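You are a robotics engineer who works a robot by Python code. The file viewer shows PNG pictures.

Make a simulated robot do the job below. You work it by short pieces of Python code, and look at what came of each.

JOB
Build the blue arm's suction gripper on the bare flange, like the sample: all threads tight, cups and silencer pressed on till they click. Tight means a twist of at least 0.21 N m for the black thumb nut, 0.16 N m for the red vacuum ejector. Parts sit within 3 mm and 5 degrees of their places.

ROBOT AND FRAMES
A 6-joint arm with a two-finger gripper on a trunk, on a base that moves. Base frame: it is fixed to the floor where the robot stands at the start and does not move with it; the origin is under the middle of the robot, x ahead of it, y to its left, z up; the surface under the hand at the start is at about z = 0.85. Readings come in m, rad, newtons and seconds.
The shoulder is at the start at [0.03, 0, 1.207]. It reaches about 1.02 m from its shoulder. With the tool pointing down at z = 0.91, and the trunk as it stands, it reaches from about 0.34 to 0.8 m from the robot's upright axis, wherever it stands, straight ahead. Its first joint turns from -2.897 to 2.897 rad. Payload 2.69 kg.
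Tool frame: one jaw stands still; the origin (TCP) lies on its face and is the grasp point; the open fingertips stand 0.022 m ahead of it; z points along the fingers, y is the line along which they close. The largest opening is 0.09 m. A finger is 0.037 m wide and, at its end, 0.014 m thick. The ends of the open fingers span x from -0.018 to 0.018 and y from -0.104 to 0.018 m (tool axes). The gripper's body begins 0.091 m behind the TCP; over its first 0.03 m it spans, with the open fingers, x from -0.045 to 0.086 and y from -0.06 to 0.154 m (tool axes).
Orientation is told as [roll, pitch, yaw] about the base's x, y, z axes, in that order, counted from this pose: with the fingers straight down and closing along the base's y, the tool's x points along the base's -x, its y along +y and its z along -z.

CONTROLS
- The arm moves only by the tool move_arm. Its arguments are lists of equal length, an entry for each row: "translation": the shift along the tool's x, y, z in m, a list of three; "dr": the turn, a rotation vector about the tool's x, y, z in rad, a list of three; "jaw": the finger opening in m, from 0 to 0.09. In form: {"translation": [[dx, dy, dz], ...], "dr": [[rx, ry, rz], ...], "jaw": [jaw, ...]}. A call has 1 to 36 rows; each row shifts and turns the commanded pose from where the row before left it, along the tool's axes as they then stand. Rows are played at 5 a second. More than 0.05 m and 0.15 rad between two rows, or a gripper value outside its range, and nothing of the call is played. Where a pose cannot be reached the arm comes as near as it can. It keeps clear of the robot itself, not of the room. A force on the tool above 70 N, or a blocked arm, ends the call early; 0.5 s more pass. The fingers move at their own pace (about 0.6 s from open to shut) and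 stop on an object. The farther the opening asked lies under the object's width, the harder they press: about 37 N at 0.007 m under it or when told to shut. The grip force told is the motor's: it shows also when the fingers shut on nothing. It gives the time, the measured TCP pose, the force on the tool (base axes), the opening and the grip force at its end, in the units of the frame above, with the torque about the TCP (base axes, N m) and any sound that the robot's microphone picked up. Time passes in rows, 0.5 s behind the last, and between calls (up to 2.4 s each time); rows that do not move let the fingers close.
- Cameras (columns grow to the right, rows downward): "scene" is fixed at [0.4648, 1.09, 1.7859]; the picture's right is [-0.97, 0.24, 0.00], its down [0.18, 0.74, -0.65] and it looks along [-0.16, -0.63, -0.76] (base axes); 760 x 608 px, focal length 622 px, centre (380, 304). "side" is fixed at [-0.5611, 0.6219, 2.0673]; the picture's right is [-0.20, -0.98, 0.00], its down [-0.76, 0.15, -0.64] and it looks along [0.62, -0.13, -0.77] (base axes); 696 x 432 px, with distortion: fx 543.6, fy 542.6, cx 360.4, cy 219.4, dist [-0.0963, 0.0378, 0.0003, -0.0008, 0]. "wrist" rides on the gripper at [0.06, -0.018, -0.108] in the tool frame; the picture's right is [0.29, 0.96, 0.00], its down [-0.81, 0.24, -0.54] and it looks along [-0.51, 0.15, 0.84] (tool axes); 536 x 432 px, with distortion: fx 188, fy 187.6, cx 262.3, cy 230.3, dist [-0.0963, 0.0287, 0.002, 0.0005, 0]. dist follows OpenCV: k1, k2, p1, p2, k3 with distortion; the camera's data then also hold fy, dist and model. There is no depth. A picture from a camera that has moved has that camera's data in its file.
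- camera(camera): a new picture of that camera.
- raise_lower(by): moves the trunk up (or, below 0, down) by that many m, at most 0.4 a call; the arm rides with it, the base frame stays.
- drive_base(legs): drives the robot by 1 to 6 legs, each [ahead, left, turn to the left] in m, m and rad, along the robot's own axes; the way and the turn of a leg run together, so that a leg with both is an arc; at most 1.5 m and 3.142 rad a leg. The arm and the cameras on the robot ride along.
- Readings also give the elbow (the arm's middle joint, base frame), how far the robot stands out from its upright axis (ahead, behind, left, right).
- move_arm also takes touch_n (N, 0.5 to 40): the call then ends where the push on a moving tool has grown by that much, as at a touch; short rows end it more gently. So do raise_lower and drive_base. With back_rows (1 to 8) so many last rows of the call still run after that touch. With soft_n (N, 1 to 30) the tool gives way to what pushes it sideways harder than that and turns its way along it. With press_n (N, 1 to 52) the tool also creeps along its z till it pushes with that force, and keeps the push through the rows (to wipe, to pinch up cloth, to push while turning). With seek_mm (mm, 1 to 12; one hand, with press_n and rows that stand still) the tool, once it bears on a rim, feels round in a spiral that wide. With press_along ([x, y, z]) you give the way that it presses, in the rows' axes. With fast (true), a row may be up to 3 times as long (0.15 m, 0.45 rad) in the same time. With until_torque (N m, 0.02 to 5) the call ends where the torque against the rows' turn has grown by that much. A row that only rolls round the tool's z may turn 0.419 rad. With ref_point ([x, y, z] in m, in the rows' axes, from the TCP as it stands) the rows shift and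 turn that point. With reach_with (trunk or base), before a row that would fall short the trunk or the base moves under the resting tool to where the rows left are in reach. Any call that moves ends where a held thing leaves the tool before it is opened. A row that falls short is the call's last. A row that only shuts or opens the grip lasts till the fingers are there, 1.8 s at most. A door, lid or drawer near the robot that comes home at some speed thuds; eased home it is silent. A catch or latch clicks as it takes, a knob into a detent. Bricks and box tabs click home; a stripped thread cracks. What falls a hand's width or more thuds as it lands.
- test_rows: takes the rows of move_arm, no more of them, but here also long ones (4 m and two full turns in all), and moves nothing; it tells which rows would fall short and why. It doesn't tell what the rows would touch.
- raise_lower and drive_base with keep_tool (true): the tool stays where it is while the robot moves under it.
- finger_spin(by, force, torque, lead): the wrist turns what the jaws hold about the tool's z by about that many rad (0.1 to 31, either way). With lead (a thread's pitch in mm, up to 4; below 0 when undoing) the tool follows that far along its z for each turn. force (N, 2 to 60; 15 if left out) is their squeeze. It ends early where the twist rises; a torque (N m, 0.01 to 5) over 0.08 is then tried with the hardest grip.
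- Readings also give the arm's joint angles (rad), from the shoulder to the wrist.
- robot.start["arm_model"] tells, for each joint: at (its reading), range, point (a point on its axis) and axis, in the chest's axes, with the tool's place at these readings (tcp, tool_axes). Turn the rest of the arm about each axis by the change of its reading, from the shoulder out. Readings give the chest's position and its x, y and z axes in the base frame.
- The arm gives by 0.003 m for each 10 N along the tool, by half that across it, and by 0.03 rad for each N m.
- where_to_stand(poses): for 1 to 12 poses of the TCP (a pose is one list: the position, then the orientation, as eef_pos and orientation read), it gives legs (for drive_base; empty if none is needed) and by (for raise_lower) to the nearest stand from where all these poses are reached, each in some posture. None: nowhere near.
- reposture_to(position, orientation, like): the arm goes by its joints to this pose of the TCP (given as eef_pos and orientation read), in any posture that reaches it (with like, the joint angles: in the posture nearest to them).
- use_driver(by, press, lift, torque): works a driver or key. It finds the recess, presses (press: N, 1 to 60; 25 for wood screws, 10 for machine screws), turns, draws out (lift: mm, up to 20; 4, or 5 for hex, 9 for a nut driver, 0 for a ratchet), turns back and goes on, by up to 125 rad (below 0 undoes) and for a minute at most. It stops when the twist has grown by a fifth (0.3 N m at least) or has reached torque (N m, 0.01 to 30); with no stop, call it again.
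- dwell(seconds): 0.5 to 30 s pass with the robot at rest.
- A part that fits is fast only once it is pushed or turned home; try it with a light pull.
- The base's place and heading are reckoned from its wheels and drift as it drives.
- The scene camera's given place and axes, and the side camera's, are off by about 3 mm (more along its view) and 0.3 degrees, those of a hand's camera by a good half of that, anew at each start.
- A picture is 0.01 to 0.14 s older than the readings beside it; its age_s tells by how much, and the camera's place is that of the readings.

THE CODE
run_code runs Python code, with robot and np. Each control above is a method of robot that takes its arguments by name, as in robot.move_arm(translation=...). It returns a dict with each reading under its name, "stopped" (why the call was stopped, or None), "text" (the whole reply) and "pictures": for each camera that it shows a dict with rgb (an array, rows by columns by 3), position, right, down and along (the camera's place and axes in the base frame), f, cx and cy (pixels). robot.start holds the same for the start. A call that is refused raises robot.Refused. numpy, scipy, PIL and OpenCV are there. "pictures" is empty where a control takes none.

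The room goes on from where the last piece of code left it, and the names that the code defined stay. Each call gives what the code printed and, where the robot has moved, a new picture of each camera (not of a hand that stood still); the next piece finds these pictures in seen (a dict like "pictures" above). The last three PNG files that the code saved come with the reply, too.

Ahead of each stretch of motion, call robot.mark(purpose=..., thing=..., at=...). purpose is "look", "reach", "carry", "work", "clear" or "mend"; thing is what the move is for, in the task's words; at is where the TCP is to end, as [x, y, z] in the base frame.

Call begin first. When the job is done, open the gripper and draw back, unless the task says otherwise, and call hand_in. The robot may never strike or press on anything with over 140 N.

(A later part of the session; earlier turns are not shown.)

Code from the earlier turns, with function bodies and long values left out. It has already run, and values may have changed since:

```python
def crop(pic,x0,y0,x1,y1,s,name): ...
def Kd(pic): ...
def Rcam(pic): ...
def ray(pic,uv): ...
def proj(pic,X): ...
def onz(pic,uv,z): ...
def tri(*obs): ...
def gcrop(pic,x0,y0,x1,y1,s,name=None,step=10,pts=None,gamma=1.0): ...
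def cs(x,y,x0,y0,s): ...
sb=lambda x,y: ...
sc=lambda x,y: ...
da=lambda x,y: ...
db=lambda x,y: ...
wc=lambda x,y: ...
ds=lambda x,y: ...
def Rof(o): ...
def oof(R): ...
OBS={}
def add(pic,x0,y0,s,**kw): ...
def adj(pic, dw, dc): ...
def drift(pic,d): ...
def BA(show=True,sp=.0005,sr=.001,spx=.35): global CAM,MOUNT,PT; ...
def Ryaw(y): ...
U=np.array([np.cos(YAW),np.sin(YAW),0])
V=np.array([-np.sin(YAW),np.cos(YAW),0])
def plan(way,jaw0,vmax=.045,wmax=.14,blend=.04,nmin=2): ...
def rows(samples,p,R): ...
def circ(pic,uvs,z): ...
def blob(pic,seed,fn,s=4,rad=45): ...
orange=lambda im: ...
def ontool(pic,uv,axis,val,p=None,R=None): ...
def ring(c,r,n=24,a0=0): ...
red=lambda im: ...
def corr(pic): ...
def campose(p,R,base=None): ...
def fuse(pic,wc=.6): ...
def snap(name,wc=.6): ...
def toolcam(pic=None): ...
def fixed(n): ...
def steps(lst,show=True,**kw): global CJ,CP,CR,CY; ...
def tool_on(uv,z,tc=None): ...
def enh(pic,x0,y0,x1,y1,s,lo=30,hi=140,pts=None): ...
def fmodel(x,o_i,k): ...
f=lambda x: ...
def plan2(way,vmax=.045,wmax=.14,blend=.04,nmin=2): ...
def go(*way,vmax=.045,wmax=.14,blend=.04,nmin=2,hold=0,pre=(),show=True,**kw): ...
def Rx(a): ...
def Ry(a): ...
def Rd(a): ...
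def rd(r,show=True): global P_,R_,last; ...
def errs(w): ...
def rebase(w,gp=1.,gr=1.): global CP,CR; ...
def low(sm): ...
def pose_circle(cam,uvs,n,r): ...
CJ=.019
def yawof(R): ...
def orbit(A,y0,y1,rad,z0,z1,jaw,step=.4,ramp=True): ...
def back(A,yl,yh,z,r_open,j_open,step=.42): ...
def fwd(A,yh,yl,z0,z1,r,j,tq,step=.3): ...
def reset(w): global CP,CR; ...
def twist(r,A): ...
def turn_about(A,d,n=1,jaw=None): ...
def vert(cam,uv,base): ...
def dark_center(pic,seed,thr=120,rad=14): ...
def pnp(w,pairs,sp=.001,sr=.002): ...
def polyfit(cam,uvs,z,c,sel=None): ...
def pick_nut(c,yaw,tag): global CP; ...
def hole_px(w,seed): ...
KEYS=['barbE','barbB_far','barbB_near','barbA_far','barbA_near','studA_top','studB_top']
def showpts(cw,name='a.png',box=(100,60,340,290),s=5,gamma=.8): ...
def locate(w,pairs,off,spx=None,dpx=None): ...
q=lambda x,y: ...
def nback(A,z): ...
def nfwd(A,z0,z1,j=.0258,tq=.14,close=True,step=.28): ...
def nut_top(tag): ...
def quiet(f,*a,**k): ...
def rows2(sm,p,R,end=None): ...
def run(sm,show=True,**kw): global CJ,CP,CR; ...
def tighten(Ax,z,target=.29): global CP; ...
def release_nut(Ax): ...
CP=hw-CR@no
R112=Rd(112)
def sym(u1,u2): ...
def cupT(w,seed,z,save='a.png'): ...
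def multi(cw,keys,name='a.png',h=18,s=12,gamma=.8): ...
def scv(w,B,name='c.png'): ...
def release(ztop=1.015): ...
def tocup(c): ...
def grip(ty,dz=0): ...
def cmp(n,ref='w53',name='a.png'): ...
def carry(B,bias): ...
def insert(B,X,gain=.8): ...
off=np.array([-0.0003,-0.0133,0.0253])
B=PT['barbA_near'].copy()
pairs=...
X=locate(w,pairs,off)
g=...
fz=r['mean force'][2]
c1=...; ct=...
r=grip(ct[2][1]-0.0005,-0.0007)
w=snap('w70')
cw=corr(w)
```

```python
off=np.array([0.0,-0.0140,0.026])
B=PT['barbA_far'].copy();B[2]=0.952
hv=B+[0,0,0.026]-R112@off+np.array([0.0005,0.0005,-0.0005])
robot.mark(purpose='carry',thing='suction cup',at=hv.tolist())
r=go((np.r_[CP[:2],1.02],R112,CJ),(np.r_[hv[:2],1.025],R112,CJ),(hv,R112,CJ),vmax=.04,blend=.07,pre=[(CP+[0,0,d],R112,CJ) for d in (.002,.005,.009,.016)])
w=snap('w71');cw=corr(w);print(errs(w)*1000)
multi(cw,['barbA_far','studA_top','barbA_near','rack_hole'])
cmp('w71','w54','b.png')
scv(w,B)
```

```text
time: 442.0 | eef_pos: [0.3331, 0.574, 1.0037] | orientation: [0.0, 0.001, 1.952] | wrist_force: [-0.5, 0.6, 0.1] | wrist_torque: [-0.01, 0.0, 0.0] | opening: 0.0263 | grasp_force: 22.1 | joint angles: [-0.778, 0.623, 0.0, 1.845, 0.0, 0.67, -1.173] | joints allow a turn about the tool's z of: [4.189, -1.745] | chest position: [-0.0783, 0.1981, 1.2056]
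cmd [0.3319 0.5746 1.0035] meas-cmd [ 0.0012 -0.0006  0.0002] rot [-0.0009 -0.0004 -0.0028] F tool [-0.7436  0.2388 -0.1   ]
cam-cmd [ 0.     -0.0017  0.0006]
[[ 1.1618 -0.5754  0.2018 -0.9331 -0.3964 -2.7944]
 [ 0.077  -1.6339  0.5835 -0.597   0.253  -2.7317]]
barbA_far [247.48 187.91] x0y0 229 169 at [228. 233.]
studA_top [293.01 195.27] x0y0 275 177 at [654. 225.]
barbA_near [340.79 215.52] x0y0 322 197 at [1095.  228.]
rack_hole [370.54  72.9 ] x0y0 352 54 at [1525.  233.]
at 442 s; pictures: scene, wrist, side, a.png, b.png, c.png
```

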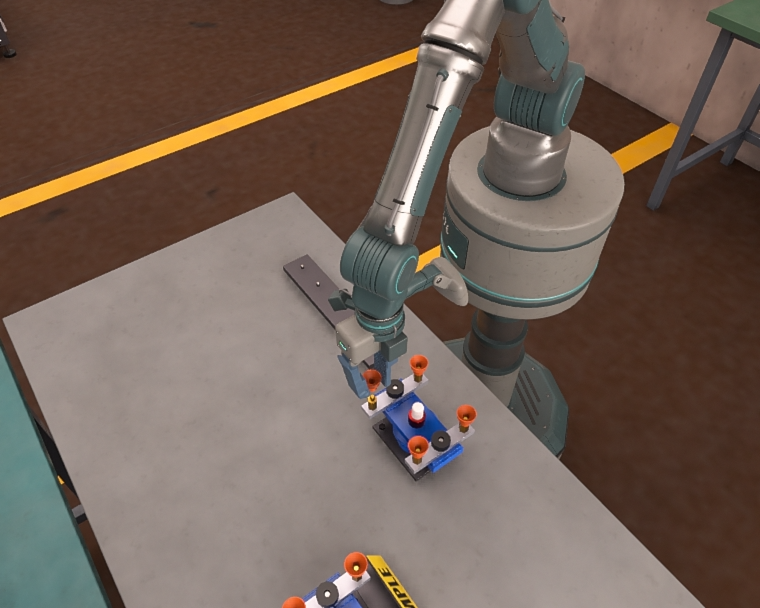

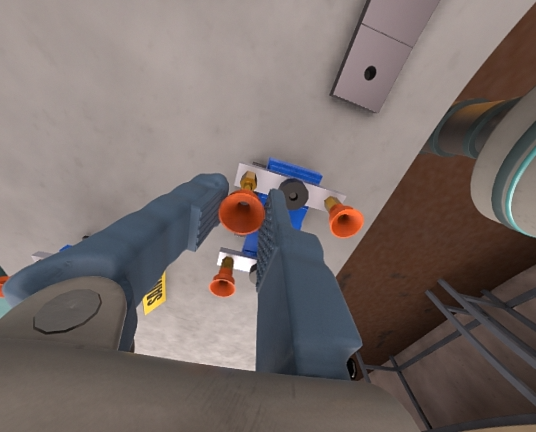

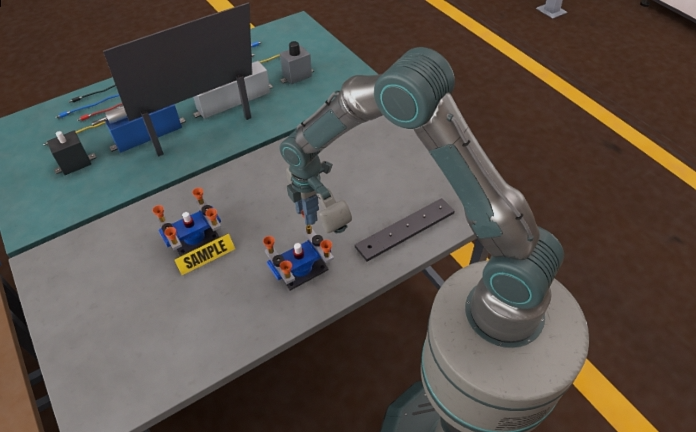

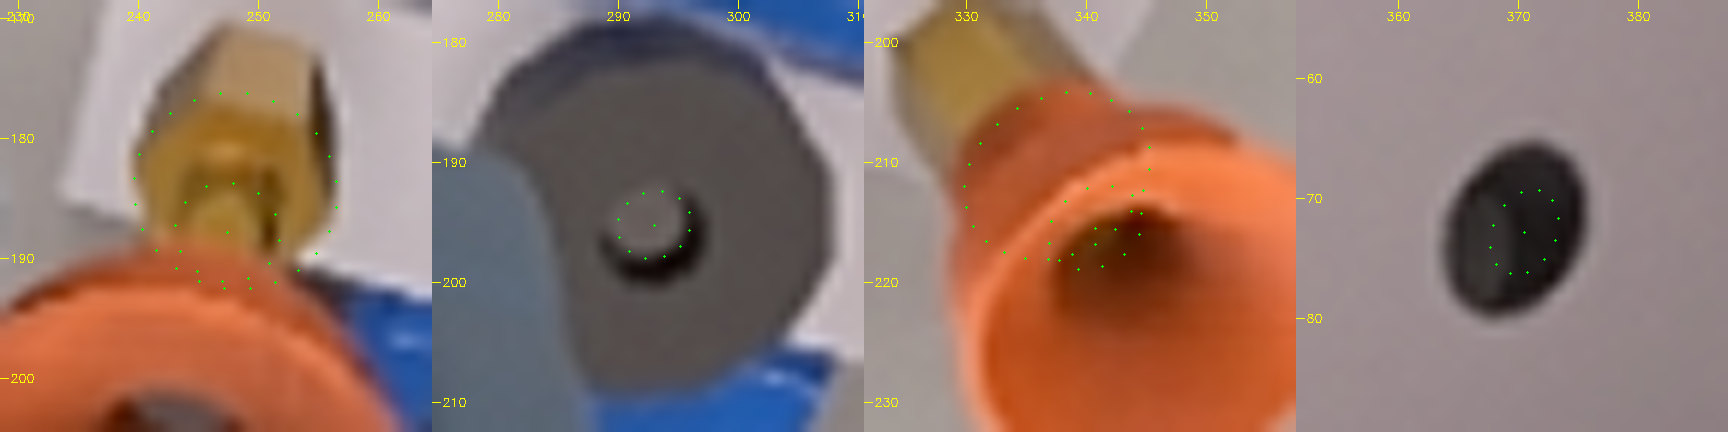

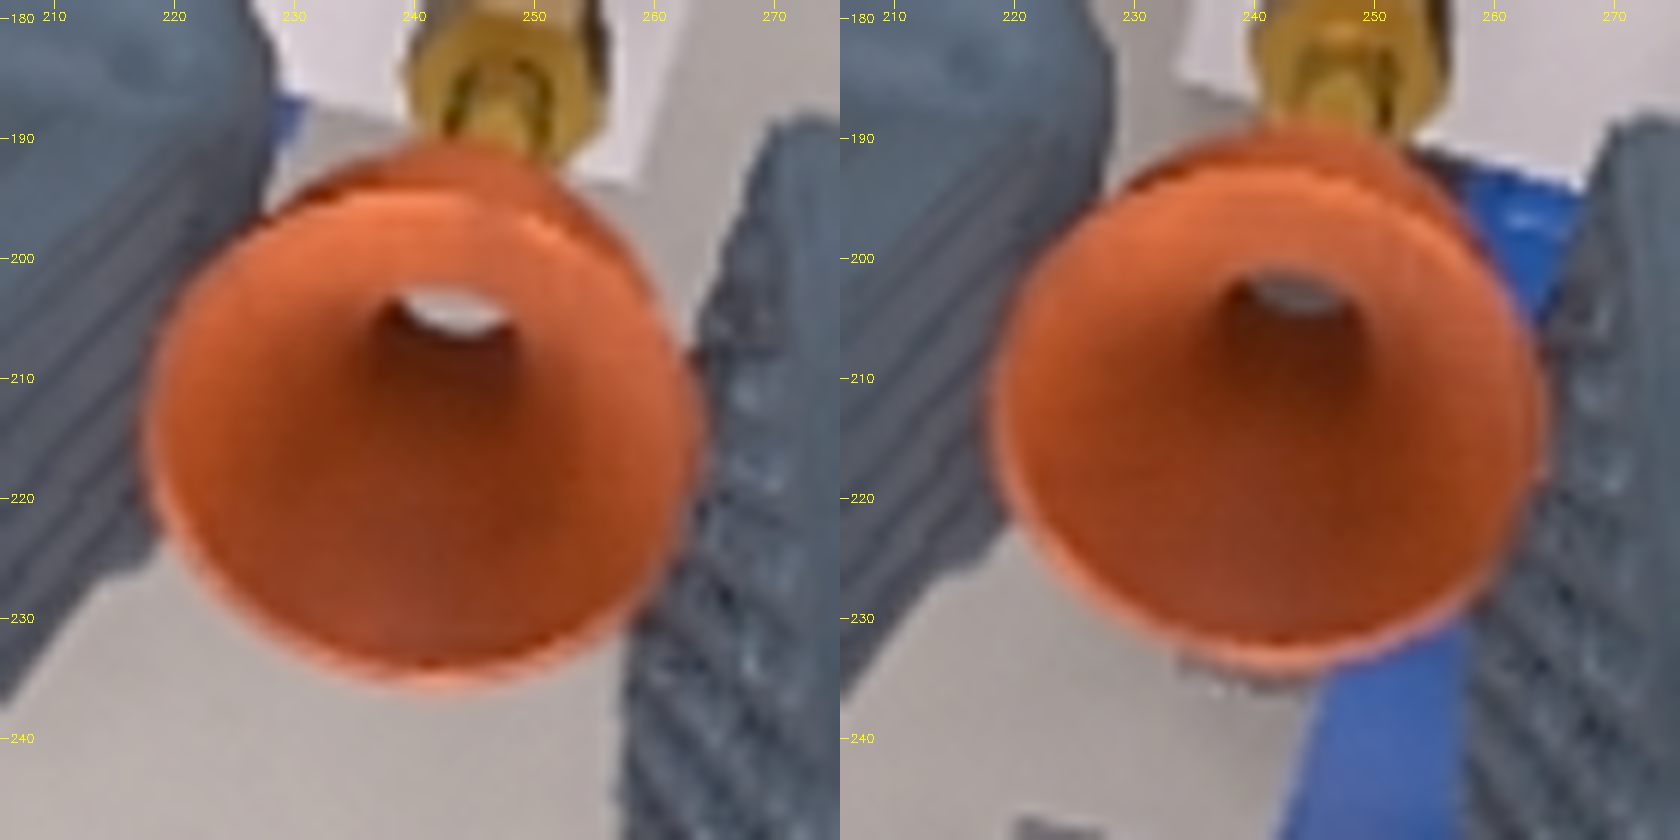

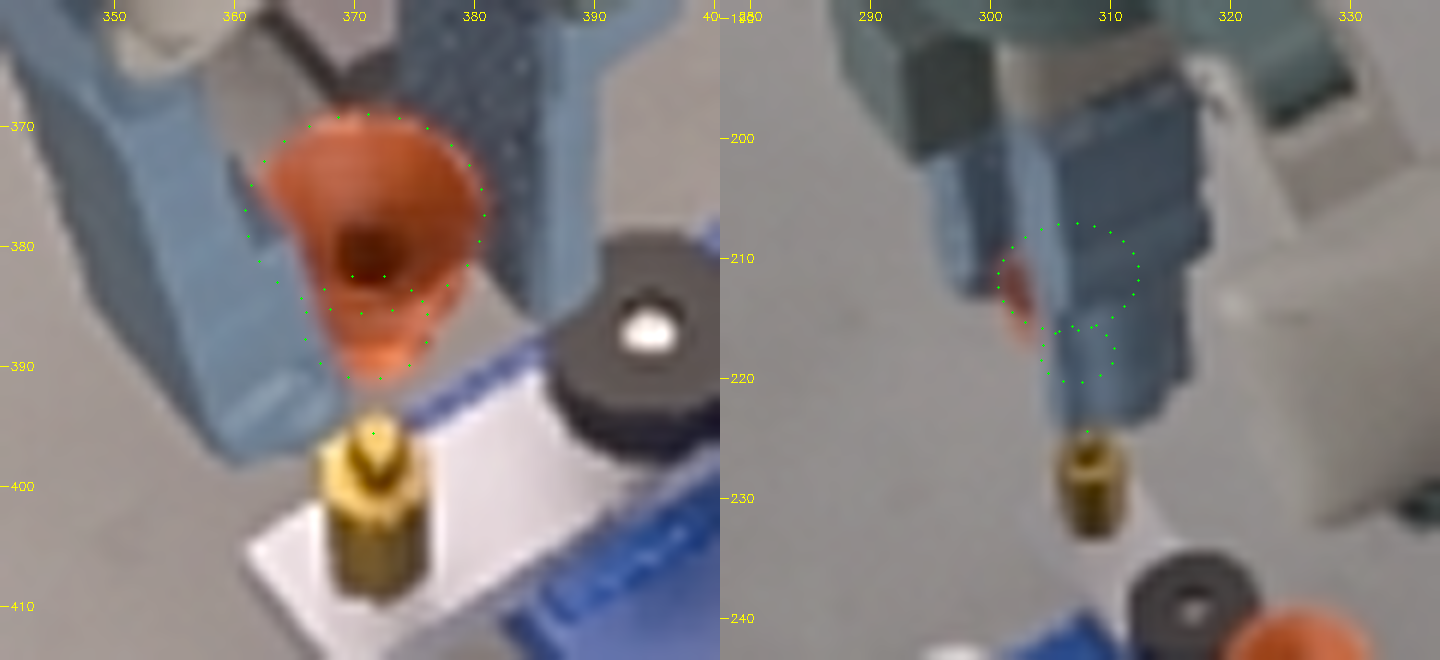

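```python
add('w71',229,169,12,barbA_far=(226,236));add('w71',275,177,12,studA_top=(650-432,220));add('w71',352,54,12,rack_hole=(1515-1296,230))
old={k:v.copy() for k,v in PT.items()}
quiet(BA,sp=.0008,sr=.0015)
for k in KEYS:print(k,PT[k],(PT[k]-old[k])*1000)
off=np.array([0.0002,-0.0139,0.026])
pairs=[(PT[k],OBS[k]['w71']) for k in ['barbA_far','studA_top','rack_hole']]
X=locate(w,pairs,off);B=PT['barbA_far'].copy();B[2]=0.952;B-=0.0002*V;print(X,B,(B-X)*1000, 'tool',R112.T@(B-X)*1000)
assert np.linalg.norm((B-X)[:2])<.003
g=CP+(B-X)+[0,0,0.002]
robot.mark(purpose='carry',thing='suction cup',at=g.tolist())
r=go((g,R112,0.022),vmax=.015)
w=snap('w72');cw=corr(w);print(errs(w)*1000)
multi(cw,['barbA_far','studA_top','barbA_near','rack_hole'])
cmp('w72','w67','b.png')
scv(w,B)
```

```text
barbE [0.2805 0.6164 0.9409] [-0.0032  0.0023  0.0133]
barbB_far [0.3004 0.6865 0.9524] [-0.0047 -0.0174  0.0186]
barbB_near [0.2147 0.6529 0.9524] [0.0031 0.0018 0.0394]
barbA_far [0.3443 0.5793 0.9514] [-0.0931  0.0053  0.1478]
barbA_near [0.2585 0.5453 0.9518] [-0.0085  0.0201  0.0429]
studA_top [0.3023 0.5627 0.9353] [ 0.0045  0.0034 -0.003 ]
studB_top [0.2585 0.6701 0.9354] [0.0017 0.0017 0.0098]
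loc-cmd [ 0.0686 -0.5931  0.4992] [-0.5573  0.7404 -2.2608] res [-0.07 -0.26  0.01  0.24  0.1   0.07]
[0.345 0.579 0.978] [0.3443 0.5791 0.952 ] [ -0.6149   0.189  -25.9847] tool [-0.4056  0.4993 25.9847]
time: 443.0 | eef_pos: [0.3307, 0.5735, 0.9824] | orientation: [0.0, 0.001, 1.952] | wrist_force: [0.5, 0.0, -0.7] | wrist_torque: [0.0, 0.02, 0.03] | opening: 0.0263 | grasp_force: 22.3 | joint angles: [-0.782, 0.663, 0.0, 1.852, 0.0, 0.623, -1.169] | joints allow a turn about the tool's z of: [4.189, -1.745] | chest position: [-0.0782, 0.1982, 1.2056]
cmd [0.3313 0.5748 0.9795] meas-cmd [-0.0006 -0.0013  0.0029] rot [-0.0009 -0.0004 -0.0028] F tool [ 0.1873 -0.4636  0.7   ]
cam-cmd [-0.0013 -0.0017  0.0019]
[[-0.6242 -1.2591  2.9018 -0.9331 -0.3964 -2.7944]
 [-1.151  -1.6823  1.843  -0.2112 -1.279  -2.5707]]
barbA_far [244.28 197.34] x0y0 226 179 at [225. 226.]
studA_top [295.76 204.31] x0y0 277 186 at [663. 226.]
barbA_near [349.45 227.45] x0y0 331 209 at [1091.  227.]
rack_hole [382.17  66.76] x0y0 364 48 at [1520.  231.]
at 443 s; pictures: scene, wrist, side, a.png, b.png, c.png
```

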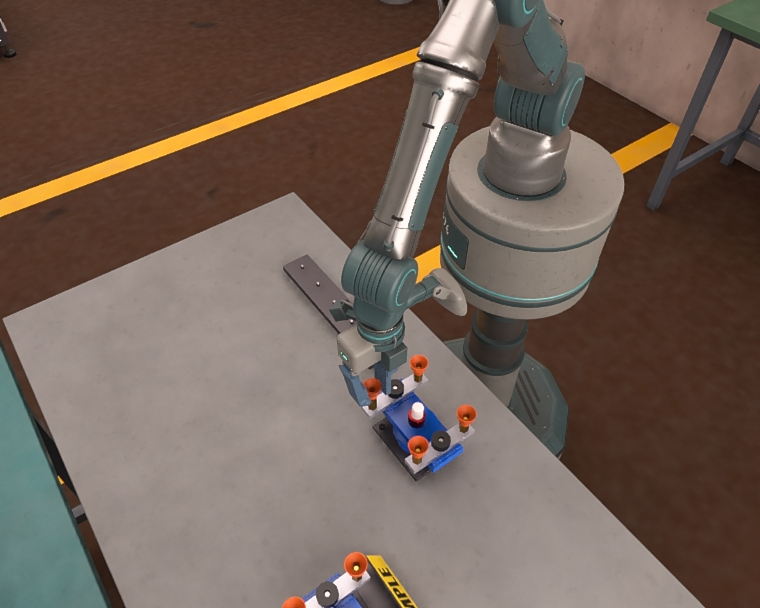

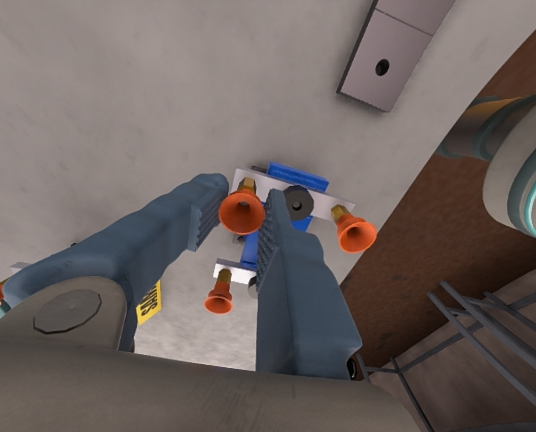

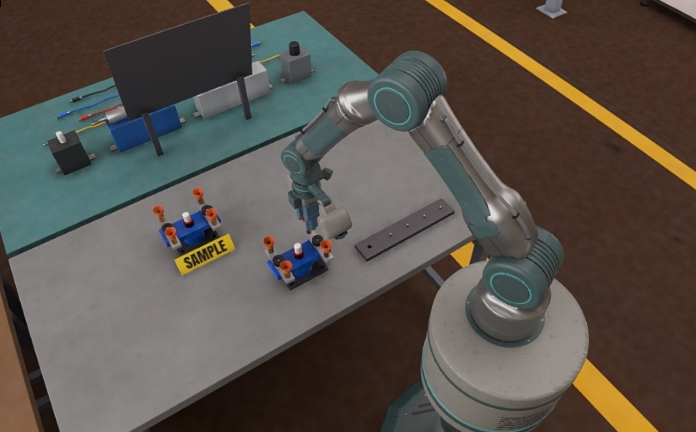

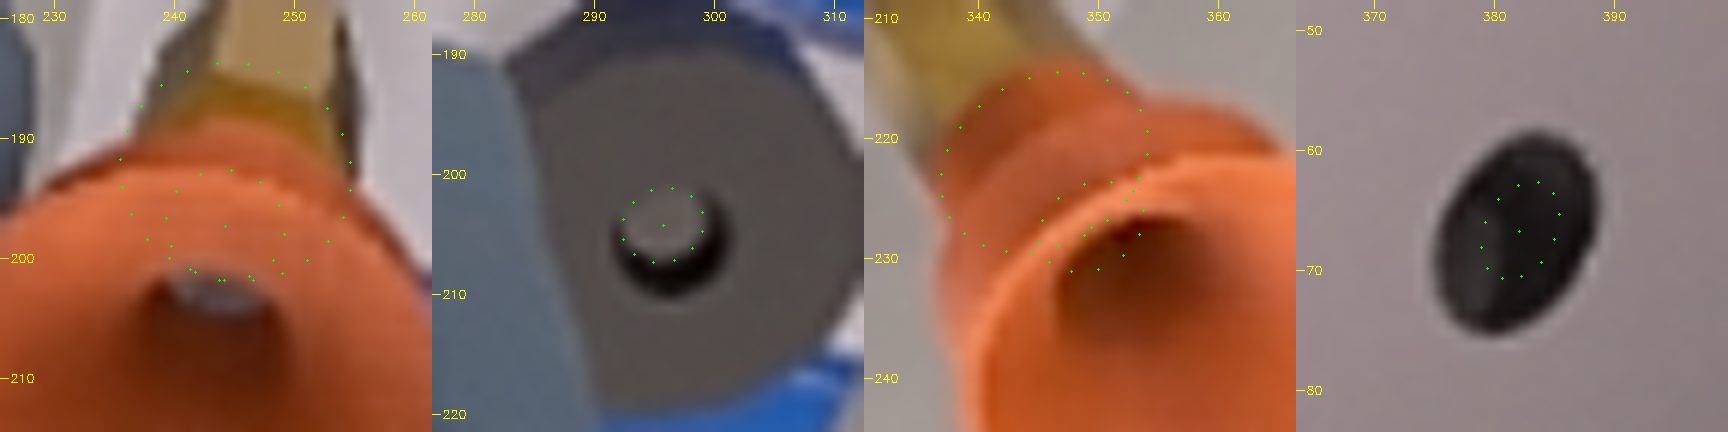

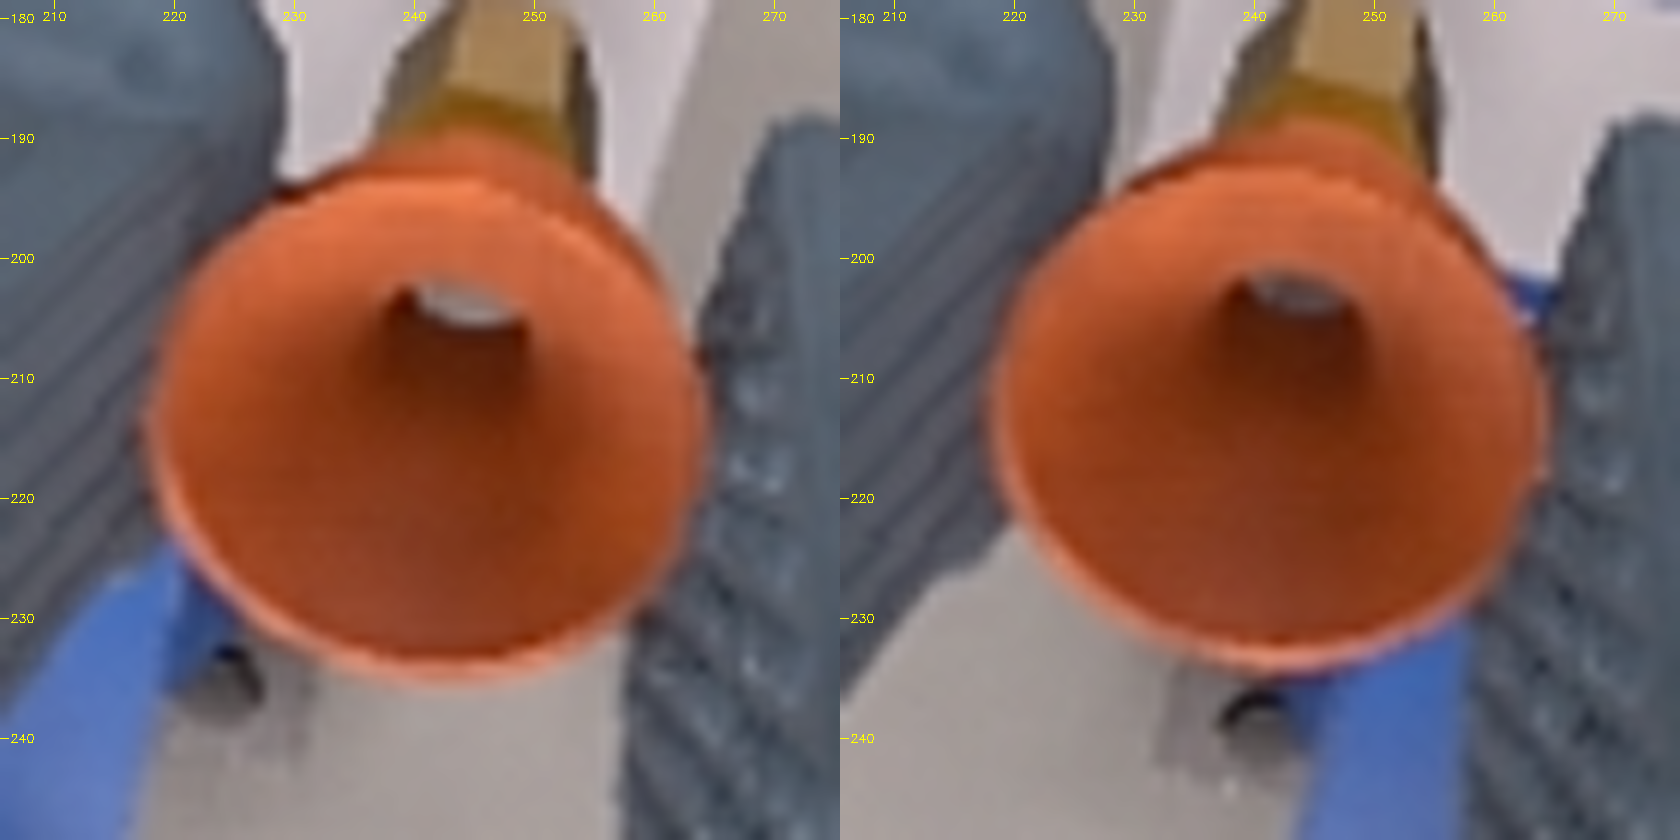

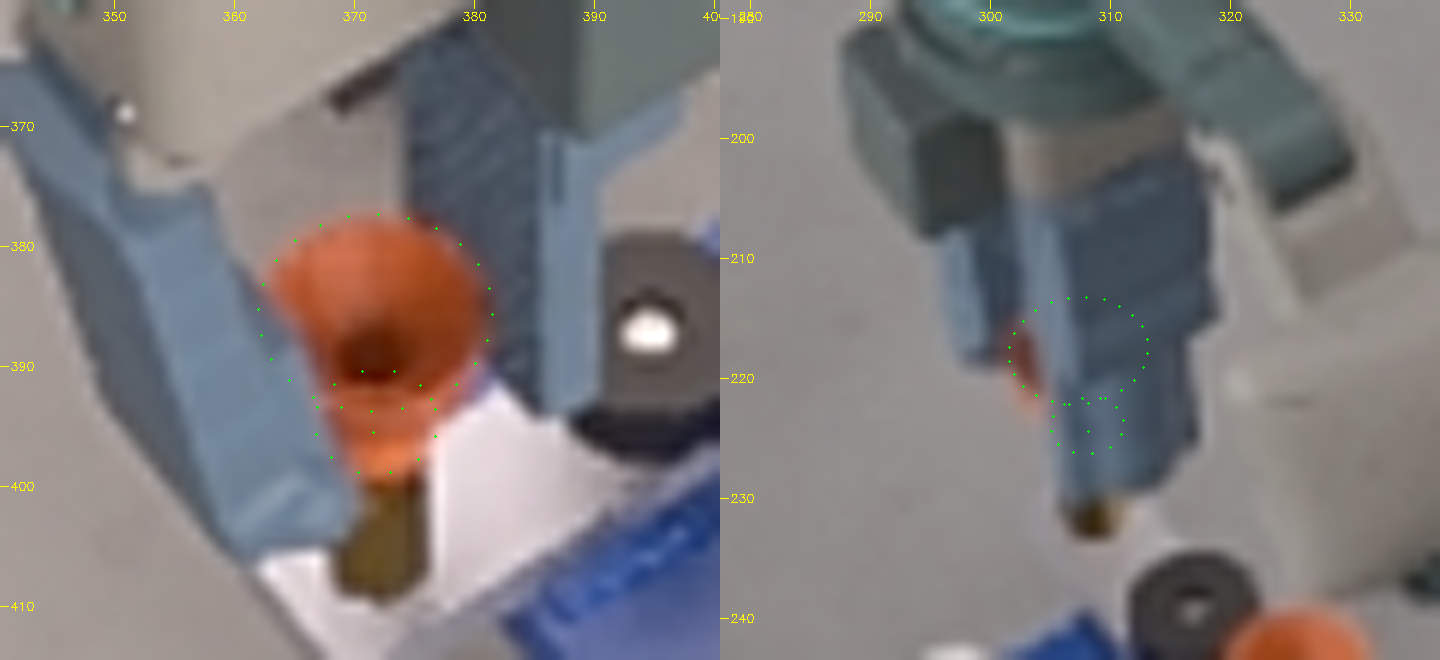

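```python
pairs=[(PT['studA_top'],cs(665-432,222,277,186,12)),(PT['rack_hole'],cs(1516-1296,234,364,48,12))]
X=locate(w,pairs,off);print((B-X)*1000,R112.T@(B-X)*1000)
assert np.linalg.norm((B-X)[:2])<.0015
r=insert(B,X,gain=.3)
if P_[2]<0.9722:
    g=CP.copy()
    r=run([(g-[0,0,.0018],R112,0.022)]+[(g-[0,0,.0032],R112,0.022)]*3)
w=snap('w73');cw=corr(w);print(errs(w)*1000)
cmp('w73','w68','b.png')
scv(w,B)
```

```text
loc-cmd [-0.2431 -0.4844  1.5325] [-0.7613 -0.2586 -1.1808] res [-0.07  0.05  0.06 -0.03]
[ 0.2902 -0.1121 -3.03  ] [ 0.2126 -0.2271  3.03  ]
time: 445.4 | eef_pos: [0.3297, 0.5748, 0.9709] | orientation: [0.0, 0.001, 1.952] | wrist_force: [-2.8, 0.4, -0.8] | wrist_torque: [0.02, -0.03, -0.03] | opening: 0.0263 | grasp_force: 22.1 | joint angles: [-0.78, 0.686, 0.0, 1.85, 0.0, 0.604, -1.171] | joints allow a turn about the tool's z of: [4.189, -1.745] | chest position: [-0.0786, 0.1983, 1.2056] | heard: snap | stopped in row 10: the force on the tool changed by as much as was asked; the commanded pose now lies on the row's line, as far along as the tool got
cmd [0.3315 0.5747 0.9645] meas-cmd [-0.0018  0.0001  0.0064] rot [-0.0009 -0.0004 -0.0028] F tool [-1.4198  2.4462  0.8001]
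time: 446.3 | eef_pos: [0.3297, 0.5748, 0.9709] | orientation: [-0.001, 0.001, 1.952] | wrist_force: [-3.4, 1.6, 5.2] | mean force: [-2.87, 2.19, 6.11] | wrist_torque: [-0.02, -0.02, -0.04] | opening: 0.0263 | grasp_force: 22.2 | joint angles: [-0.78, 0.686, 0.0, 1.85, 0.0, 0.6, -1.173] | joints allow a turn about the tool's z of: [4.189, -1.745] | chest position: [-0.079, 0.1982, 1.2062]
cmd [0.3315 0.5747 0.9674] meas-cmd [-0.0018  0.0001  0.0035] rot [-0.0006 -0.0013 -0.0028] F tool [-2.7573  2.5531 -5.1999]
cam-cmd [-0.0001 -0.0023  0.0021]
[[-1.754   0.096   3.5    -0.5597 -1.3241 -2.7939]
 [-0.0428 -2.0343  2.1966  2.8759 -1.1852 -1.5101]]
at 446 s; pictures: scene, wrist, side, b.png, c.png
```

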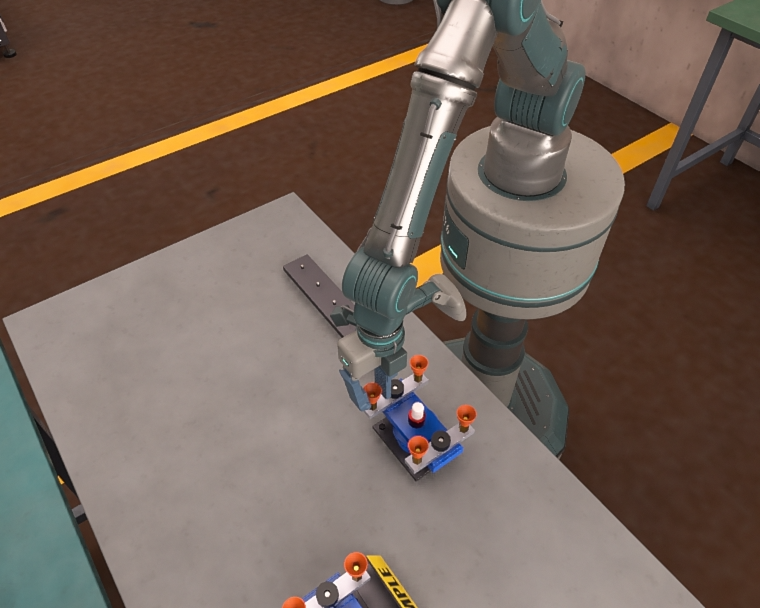

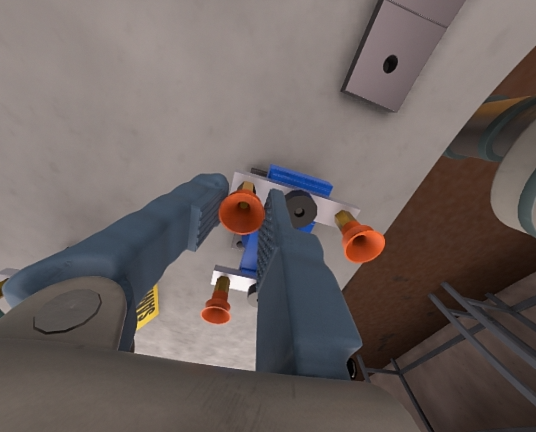

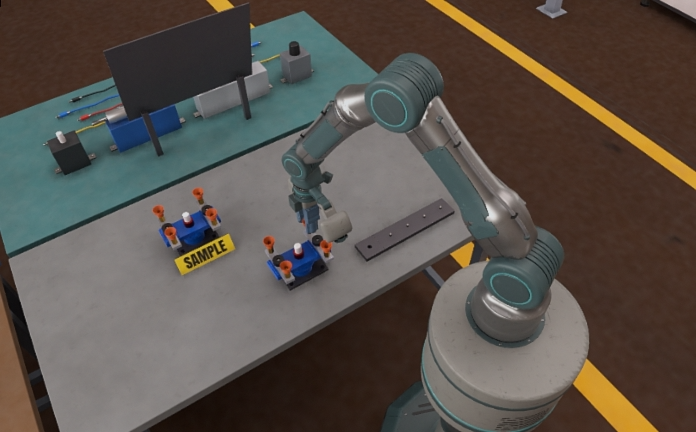

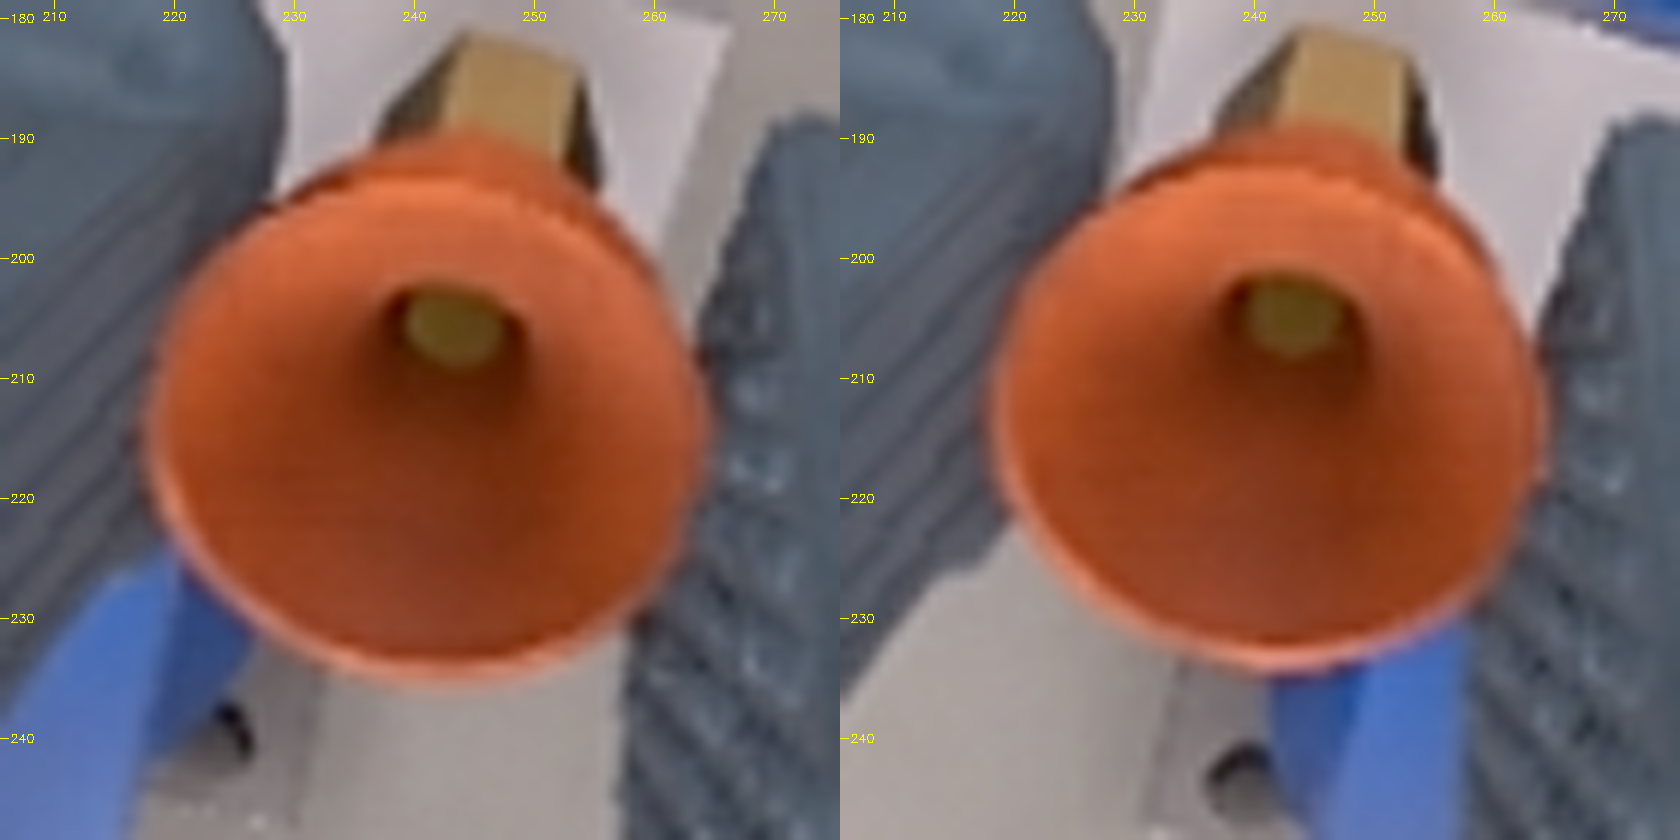

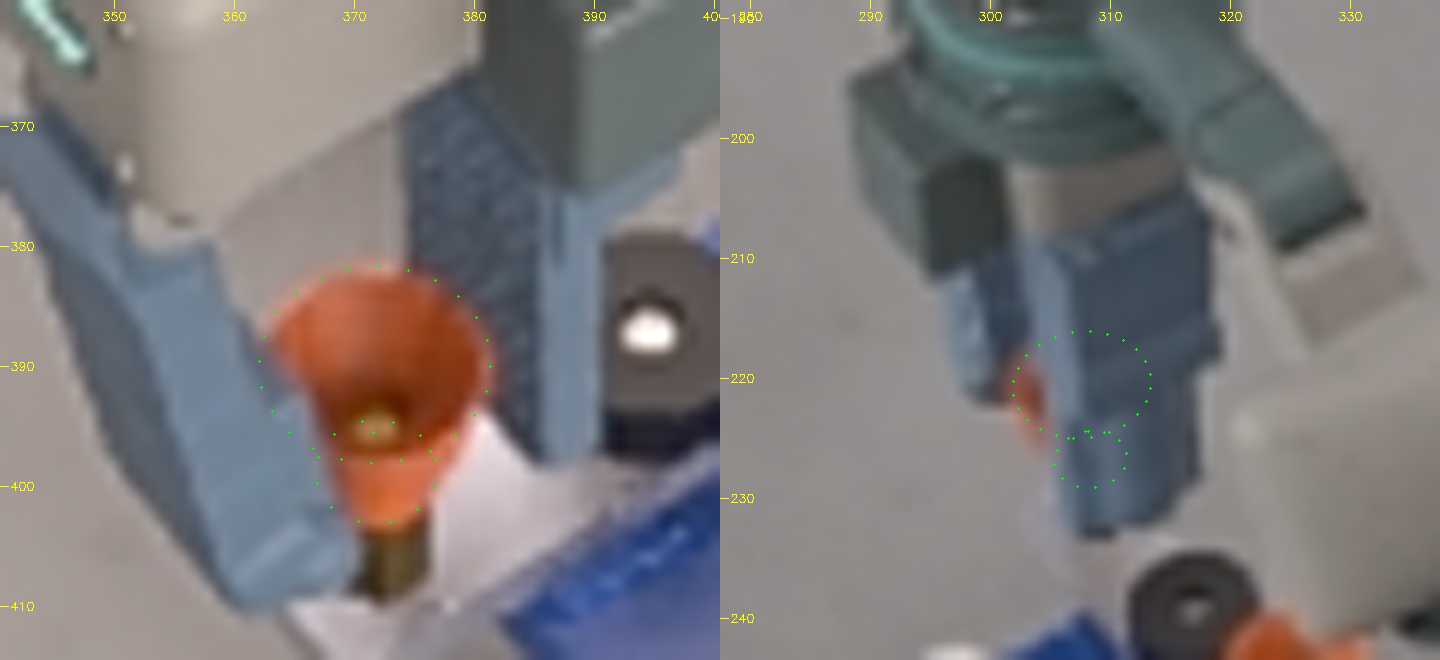

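```python
robot.mark(purpose='work',thing='suction cup',at=[g[0],g[1],0.9712])
r=run([(np.r_[g[:2],0.9712],R112,0.022)]*3)
fz=r['mean force'][2]
if fz<-1.3 and 'heard' not in r['text']:
    p0=CP-[0,0,.0008];p1=p0-0.004*U;end=np.array([0.36,0.45,1.14])
    robot.mark(purpose='clear',thing='suction gripper',at=end.tolist())
    r=go((np.r_[p1[:2],1.08],R112,0.045),(end,R112,0.07),pre=[(p0,R112,0.04),(p0-0.002*U,R112,0.04),(p1,R112,0.04)],blend=.05)
    w=snap('w74');cw=corr(w)
    S=fixed('scene');D=fixed('side')
    rims=np.vstack([ring(np.r_[PT[k][:2],0.9692],.015) for k in ['barbA_far','barbA_near','barbB_far','barbB_near']])
    gcrop(S,270,340,500,608,5,'a.png',20,pts=proj(S,rims),gamma=.8)
    gcrop(D,140,175,350,300,8,'b.png',20,pts=proj(D,rims),gamma=.8)
    gcrop(cw,80,150,340,360,5,'c.png',20,pts=proj(cw,rims),gamma=.8)
```

```text
time: 447.0 | eef_pos: [0.3297, 0.5748, 0.9709] | orientation: [0.0, 0.001, 1.952] | wrist_force: [-3.1, 3.2, -1.0] | mean force: [-2.55, 2.93, -1.09] | wrist_torque: [0.04, 0.0, 0.0] | opening: 0.0263 | grasp_force: 22.0 | joint angles: [-0.78, 0.684, 0.0, 1.852, 0.002, 0.6, -1.173] | joints allow a turn about the tool's z of: [4.189, -1.745] | chest position: [-0.0777, 0.1992, 1.2049]
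cmd [0.3315 0.5747 0.9712] meas-cmd [-0.0018  0.0001 -0.0003] rot [-0.0009 -0.0004 -0.0028] F tool [-4.1283  1.6754  1.0001]
at 447 s; pictures: scene, wrist, side
```

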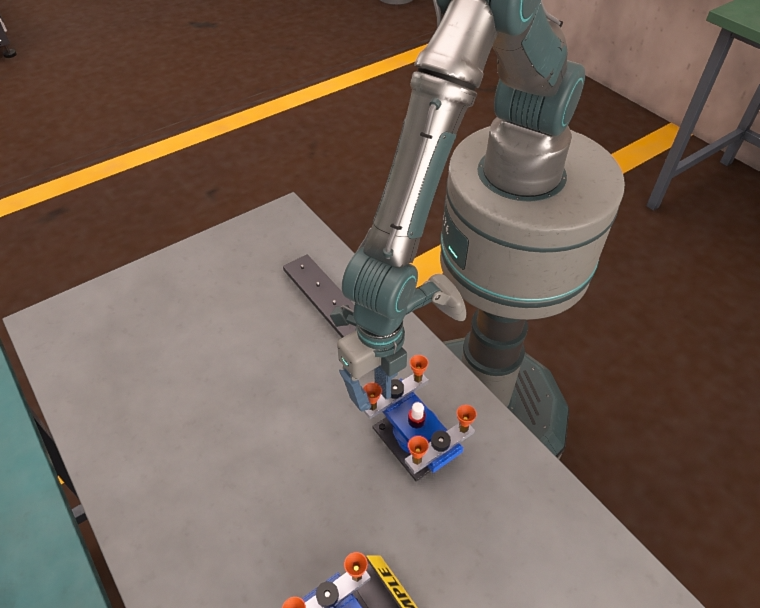

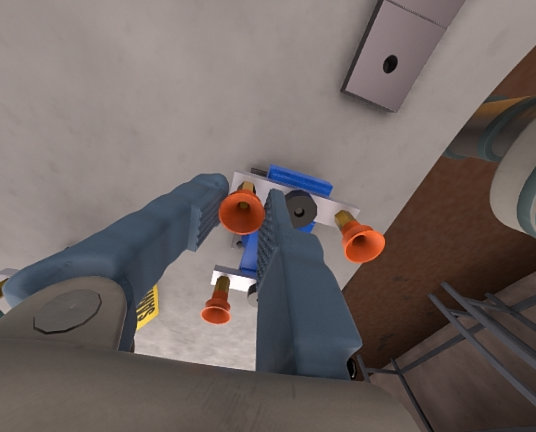

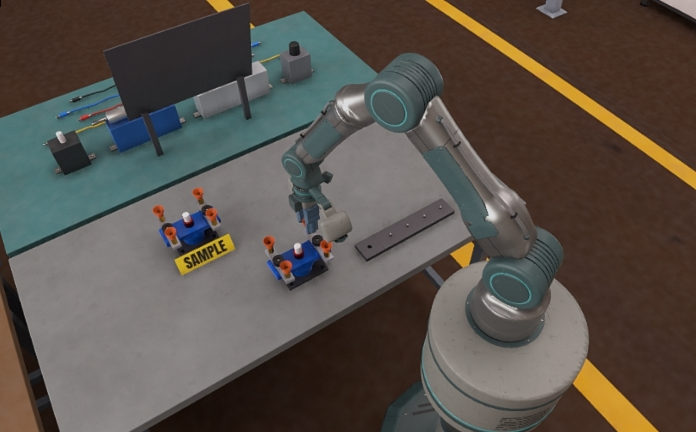

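```python
r=run([(np.r_[g[:2],0.9722],R112,0.022)]*3)
fz=r['mean force'][2]
if fz<-1.8 and 'heard' not in r['text']:
    p0=CP-[0,0,.001];p1=p0-0.004*U;end=np.array([0.36,0.45,1.14])
    robot.mark(purpose='clear',thing='suction gripper',at=end.tolist())
    r=go((np.r_[p1[:2],1.08],R112,0.045),(end,R112,0.07),pre=[(p0,R112,0.04),(p0-0.002*U,R112,0.04),(p1,R112,0.04)],blend=.05)
    w=snap('w74');cw=corr(w)
    S=fixed('scene');D=fixed('side')
    rims=np.vstack([ring(np.r_[PT[k][:2],0.9692],.015) for k in ['barbA_far','barbA_near','barbB_far','barbB_near']])
    gcrop(S,270,340,500,608,5,'a.png',20,pts=proj(S,rims),gamma=.8)
    gcrop(D,140,175,350,300,8,'b.png',20,pts=proj(D,rims),gamma=.8)
    gcrop(cw,80,150,340,360,5,'c.png',20,pts=proj(cw,rims),gamma=.8)
```

```text
time: 447.7 | eef_pos: [0.3297, 0.5748, 0.9709] | orientation: [-0.001, 0.001, 1.952] | wrist_force: [0.6, 3.5, -6.7] | mean force: [0.24, 2.75, -6.37] | wrist_torque: [0.02, -0.03, 0.01] | opening: 0.0263 | grasp_force: 21.5 | joint angles: [-0.78, 0.682, 0.0, 1.855, 0.0, 0.599, -1.171] | joints allow a turn about the tool's z of: [4.189, -1.745] | chest position: [-0.0763, 0.2001, 1.2043]
cmd [0.3315 0.5747 0.9722] meas-cmd [-0.0018  0.0001 -0.0013] rot [-0.0006 -0.0013 -0.0028] F tool [-3.0202 -1.8676  6.7   ]
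time: 451.7 | eef_pos: [0.3587, 0.4503, 1.1395] | orientation: [0.003, 0.0, 1.955] | wrist_force: [0.0, 0.4, 0.9] | wrist_torque: [0.0, -0.01, -0.02] | opening: 0.0714 | grasp_force: 0.0 | joint angles: [-0.555, 0.309, 0.0, 1.93, 0.0, 0.902, -1.4] | joints allow a turn about the tool's z of: [4.363, -1.571] | chest position: [-0.0775, 0.1983, 1.2059]
cmd [0.36 0.45 1.14] meas-cmd [-0.0013  0.0003 -0.0005] rot [-0.0011  0.0028  0.0002] F tool [-0.3709 -0.1498 -0.9   ]
cam-cmd [-0.0007  0.0001  0.0005]
at 452 s; pictures: scene, wrist, side, a.png, b.png, c.png
```

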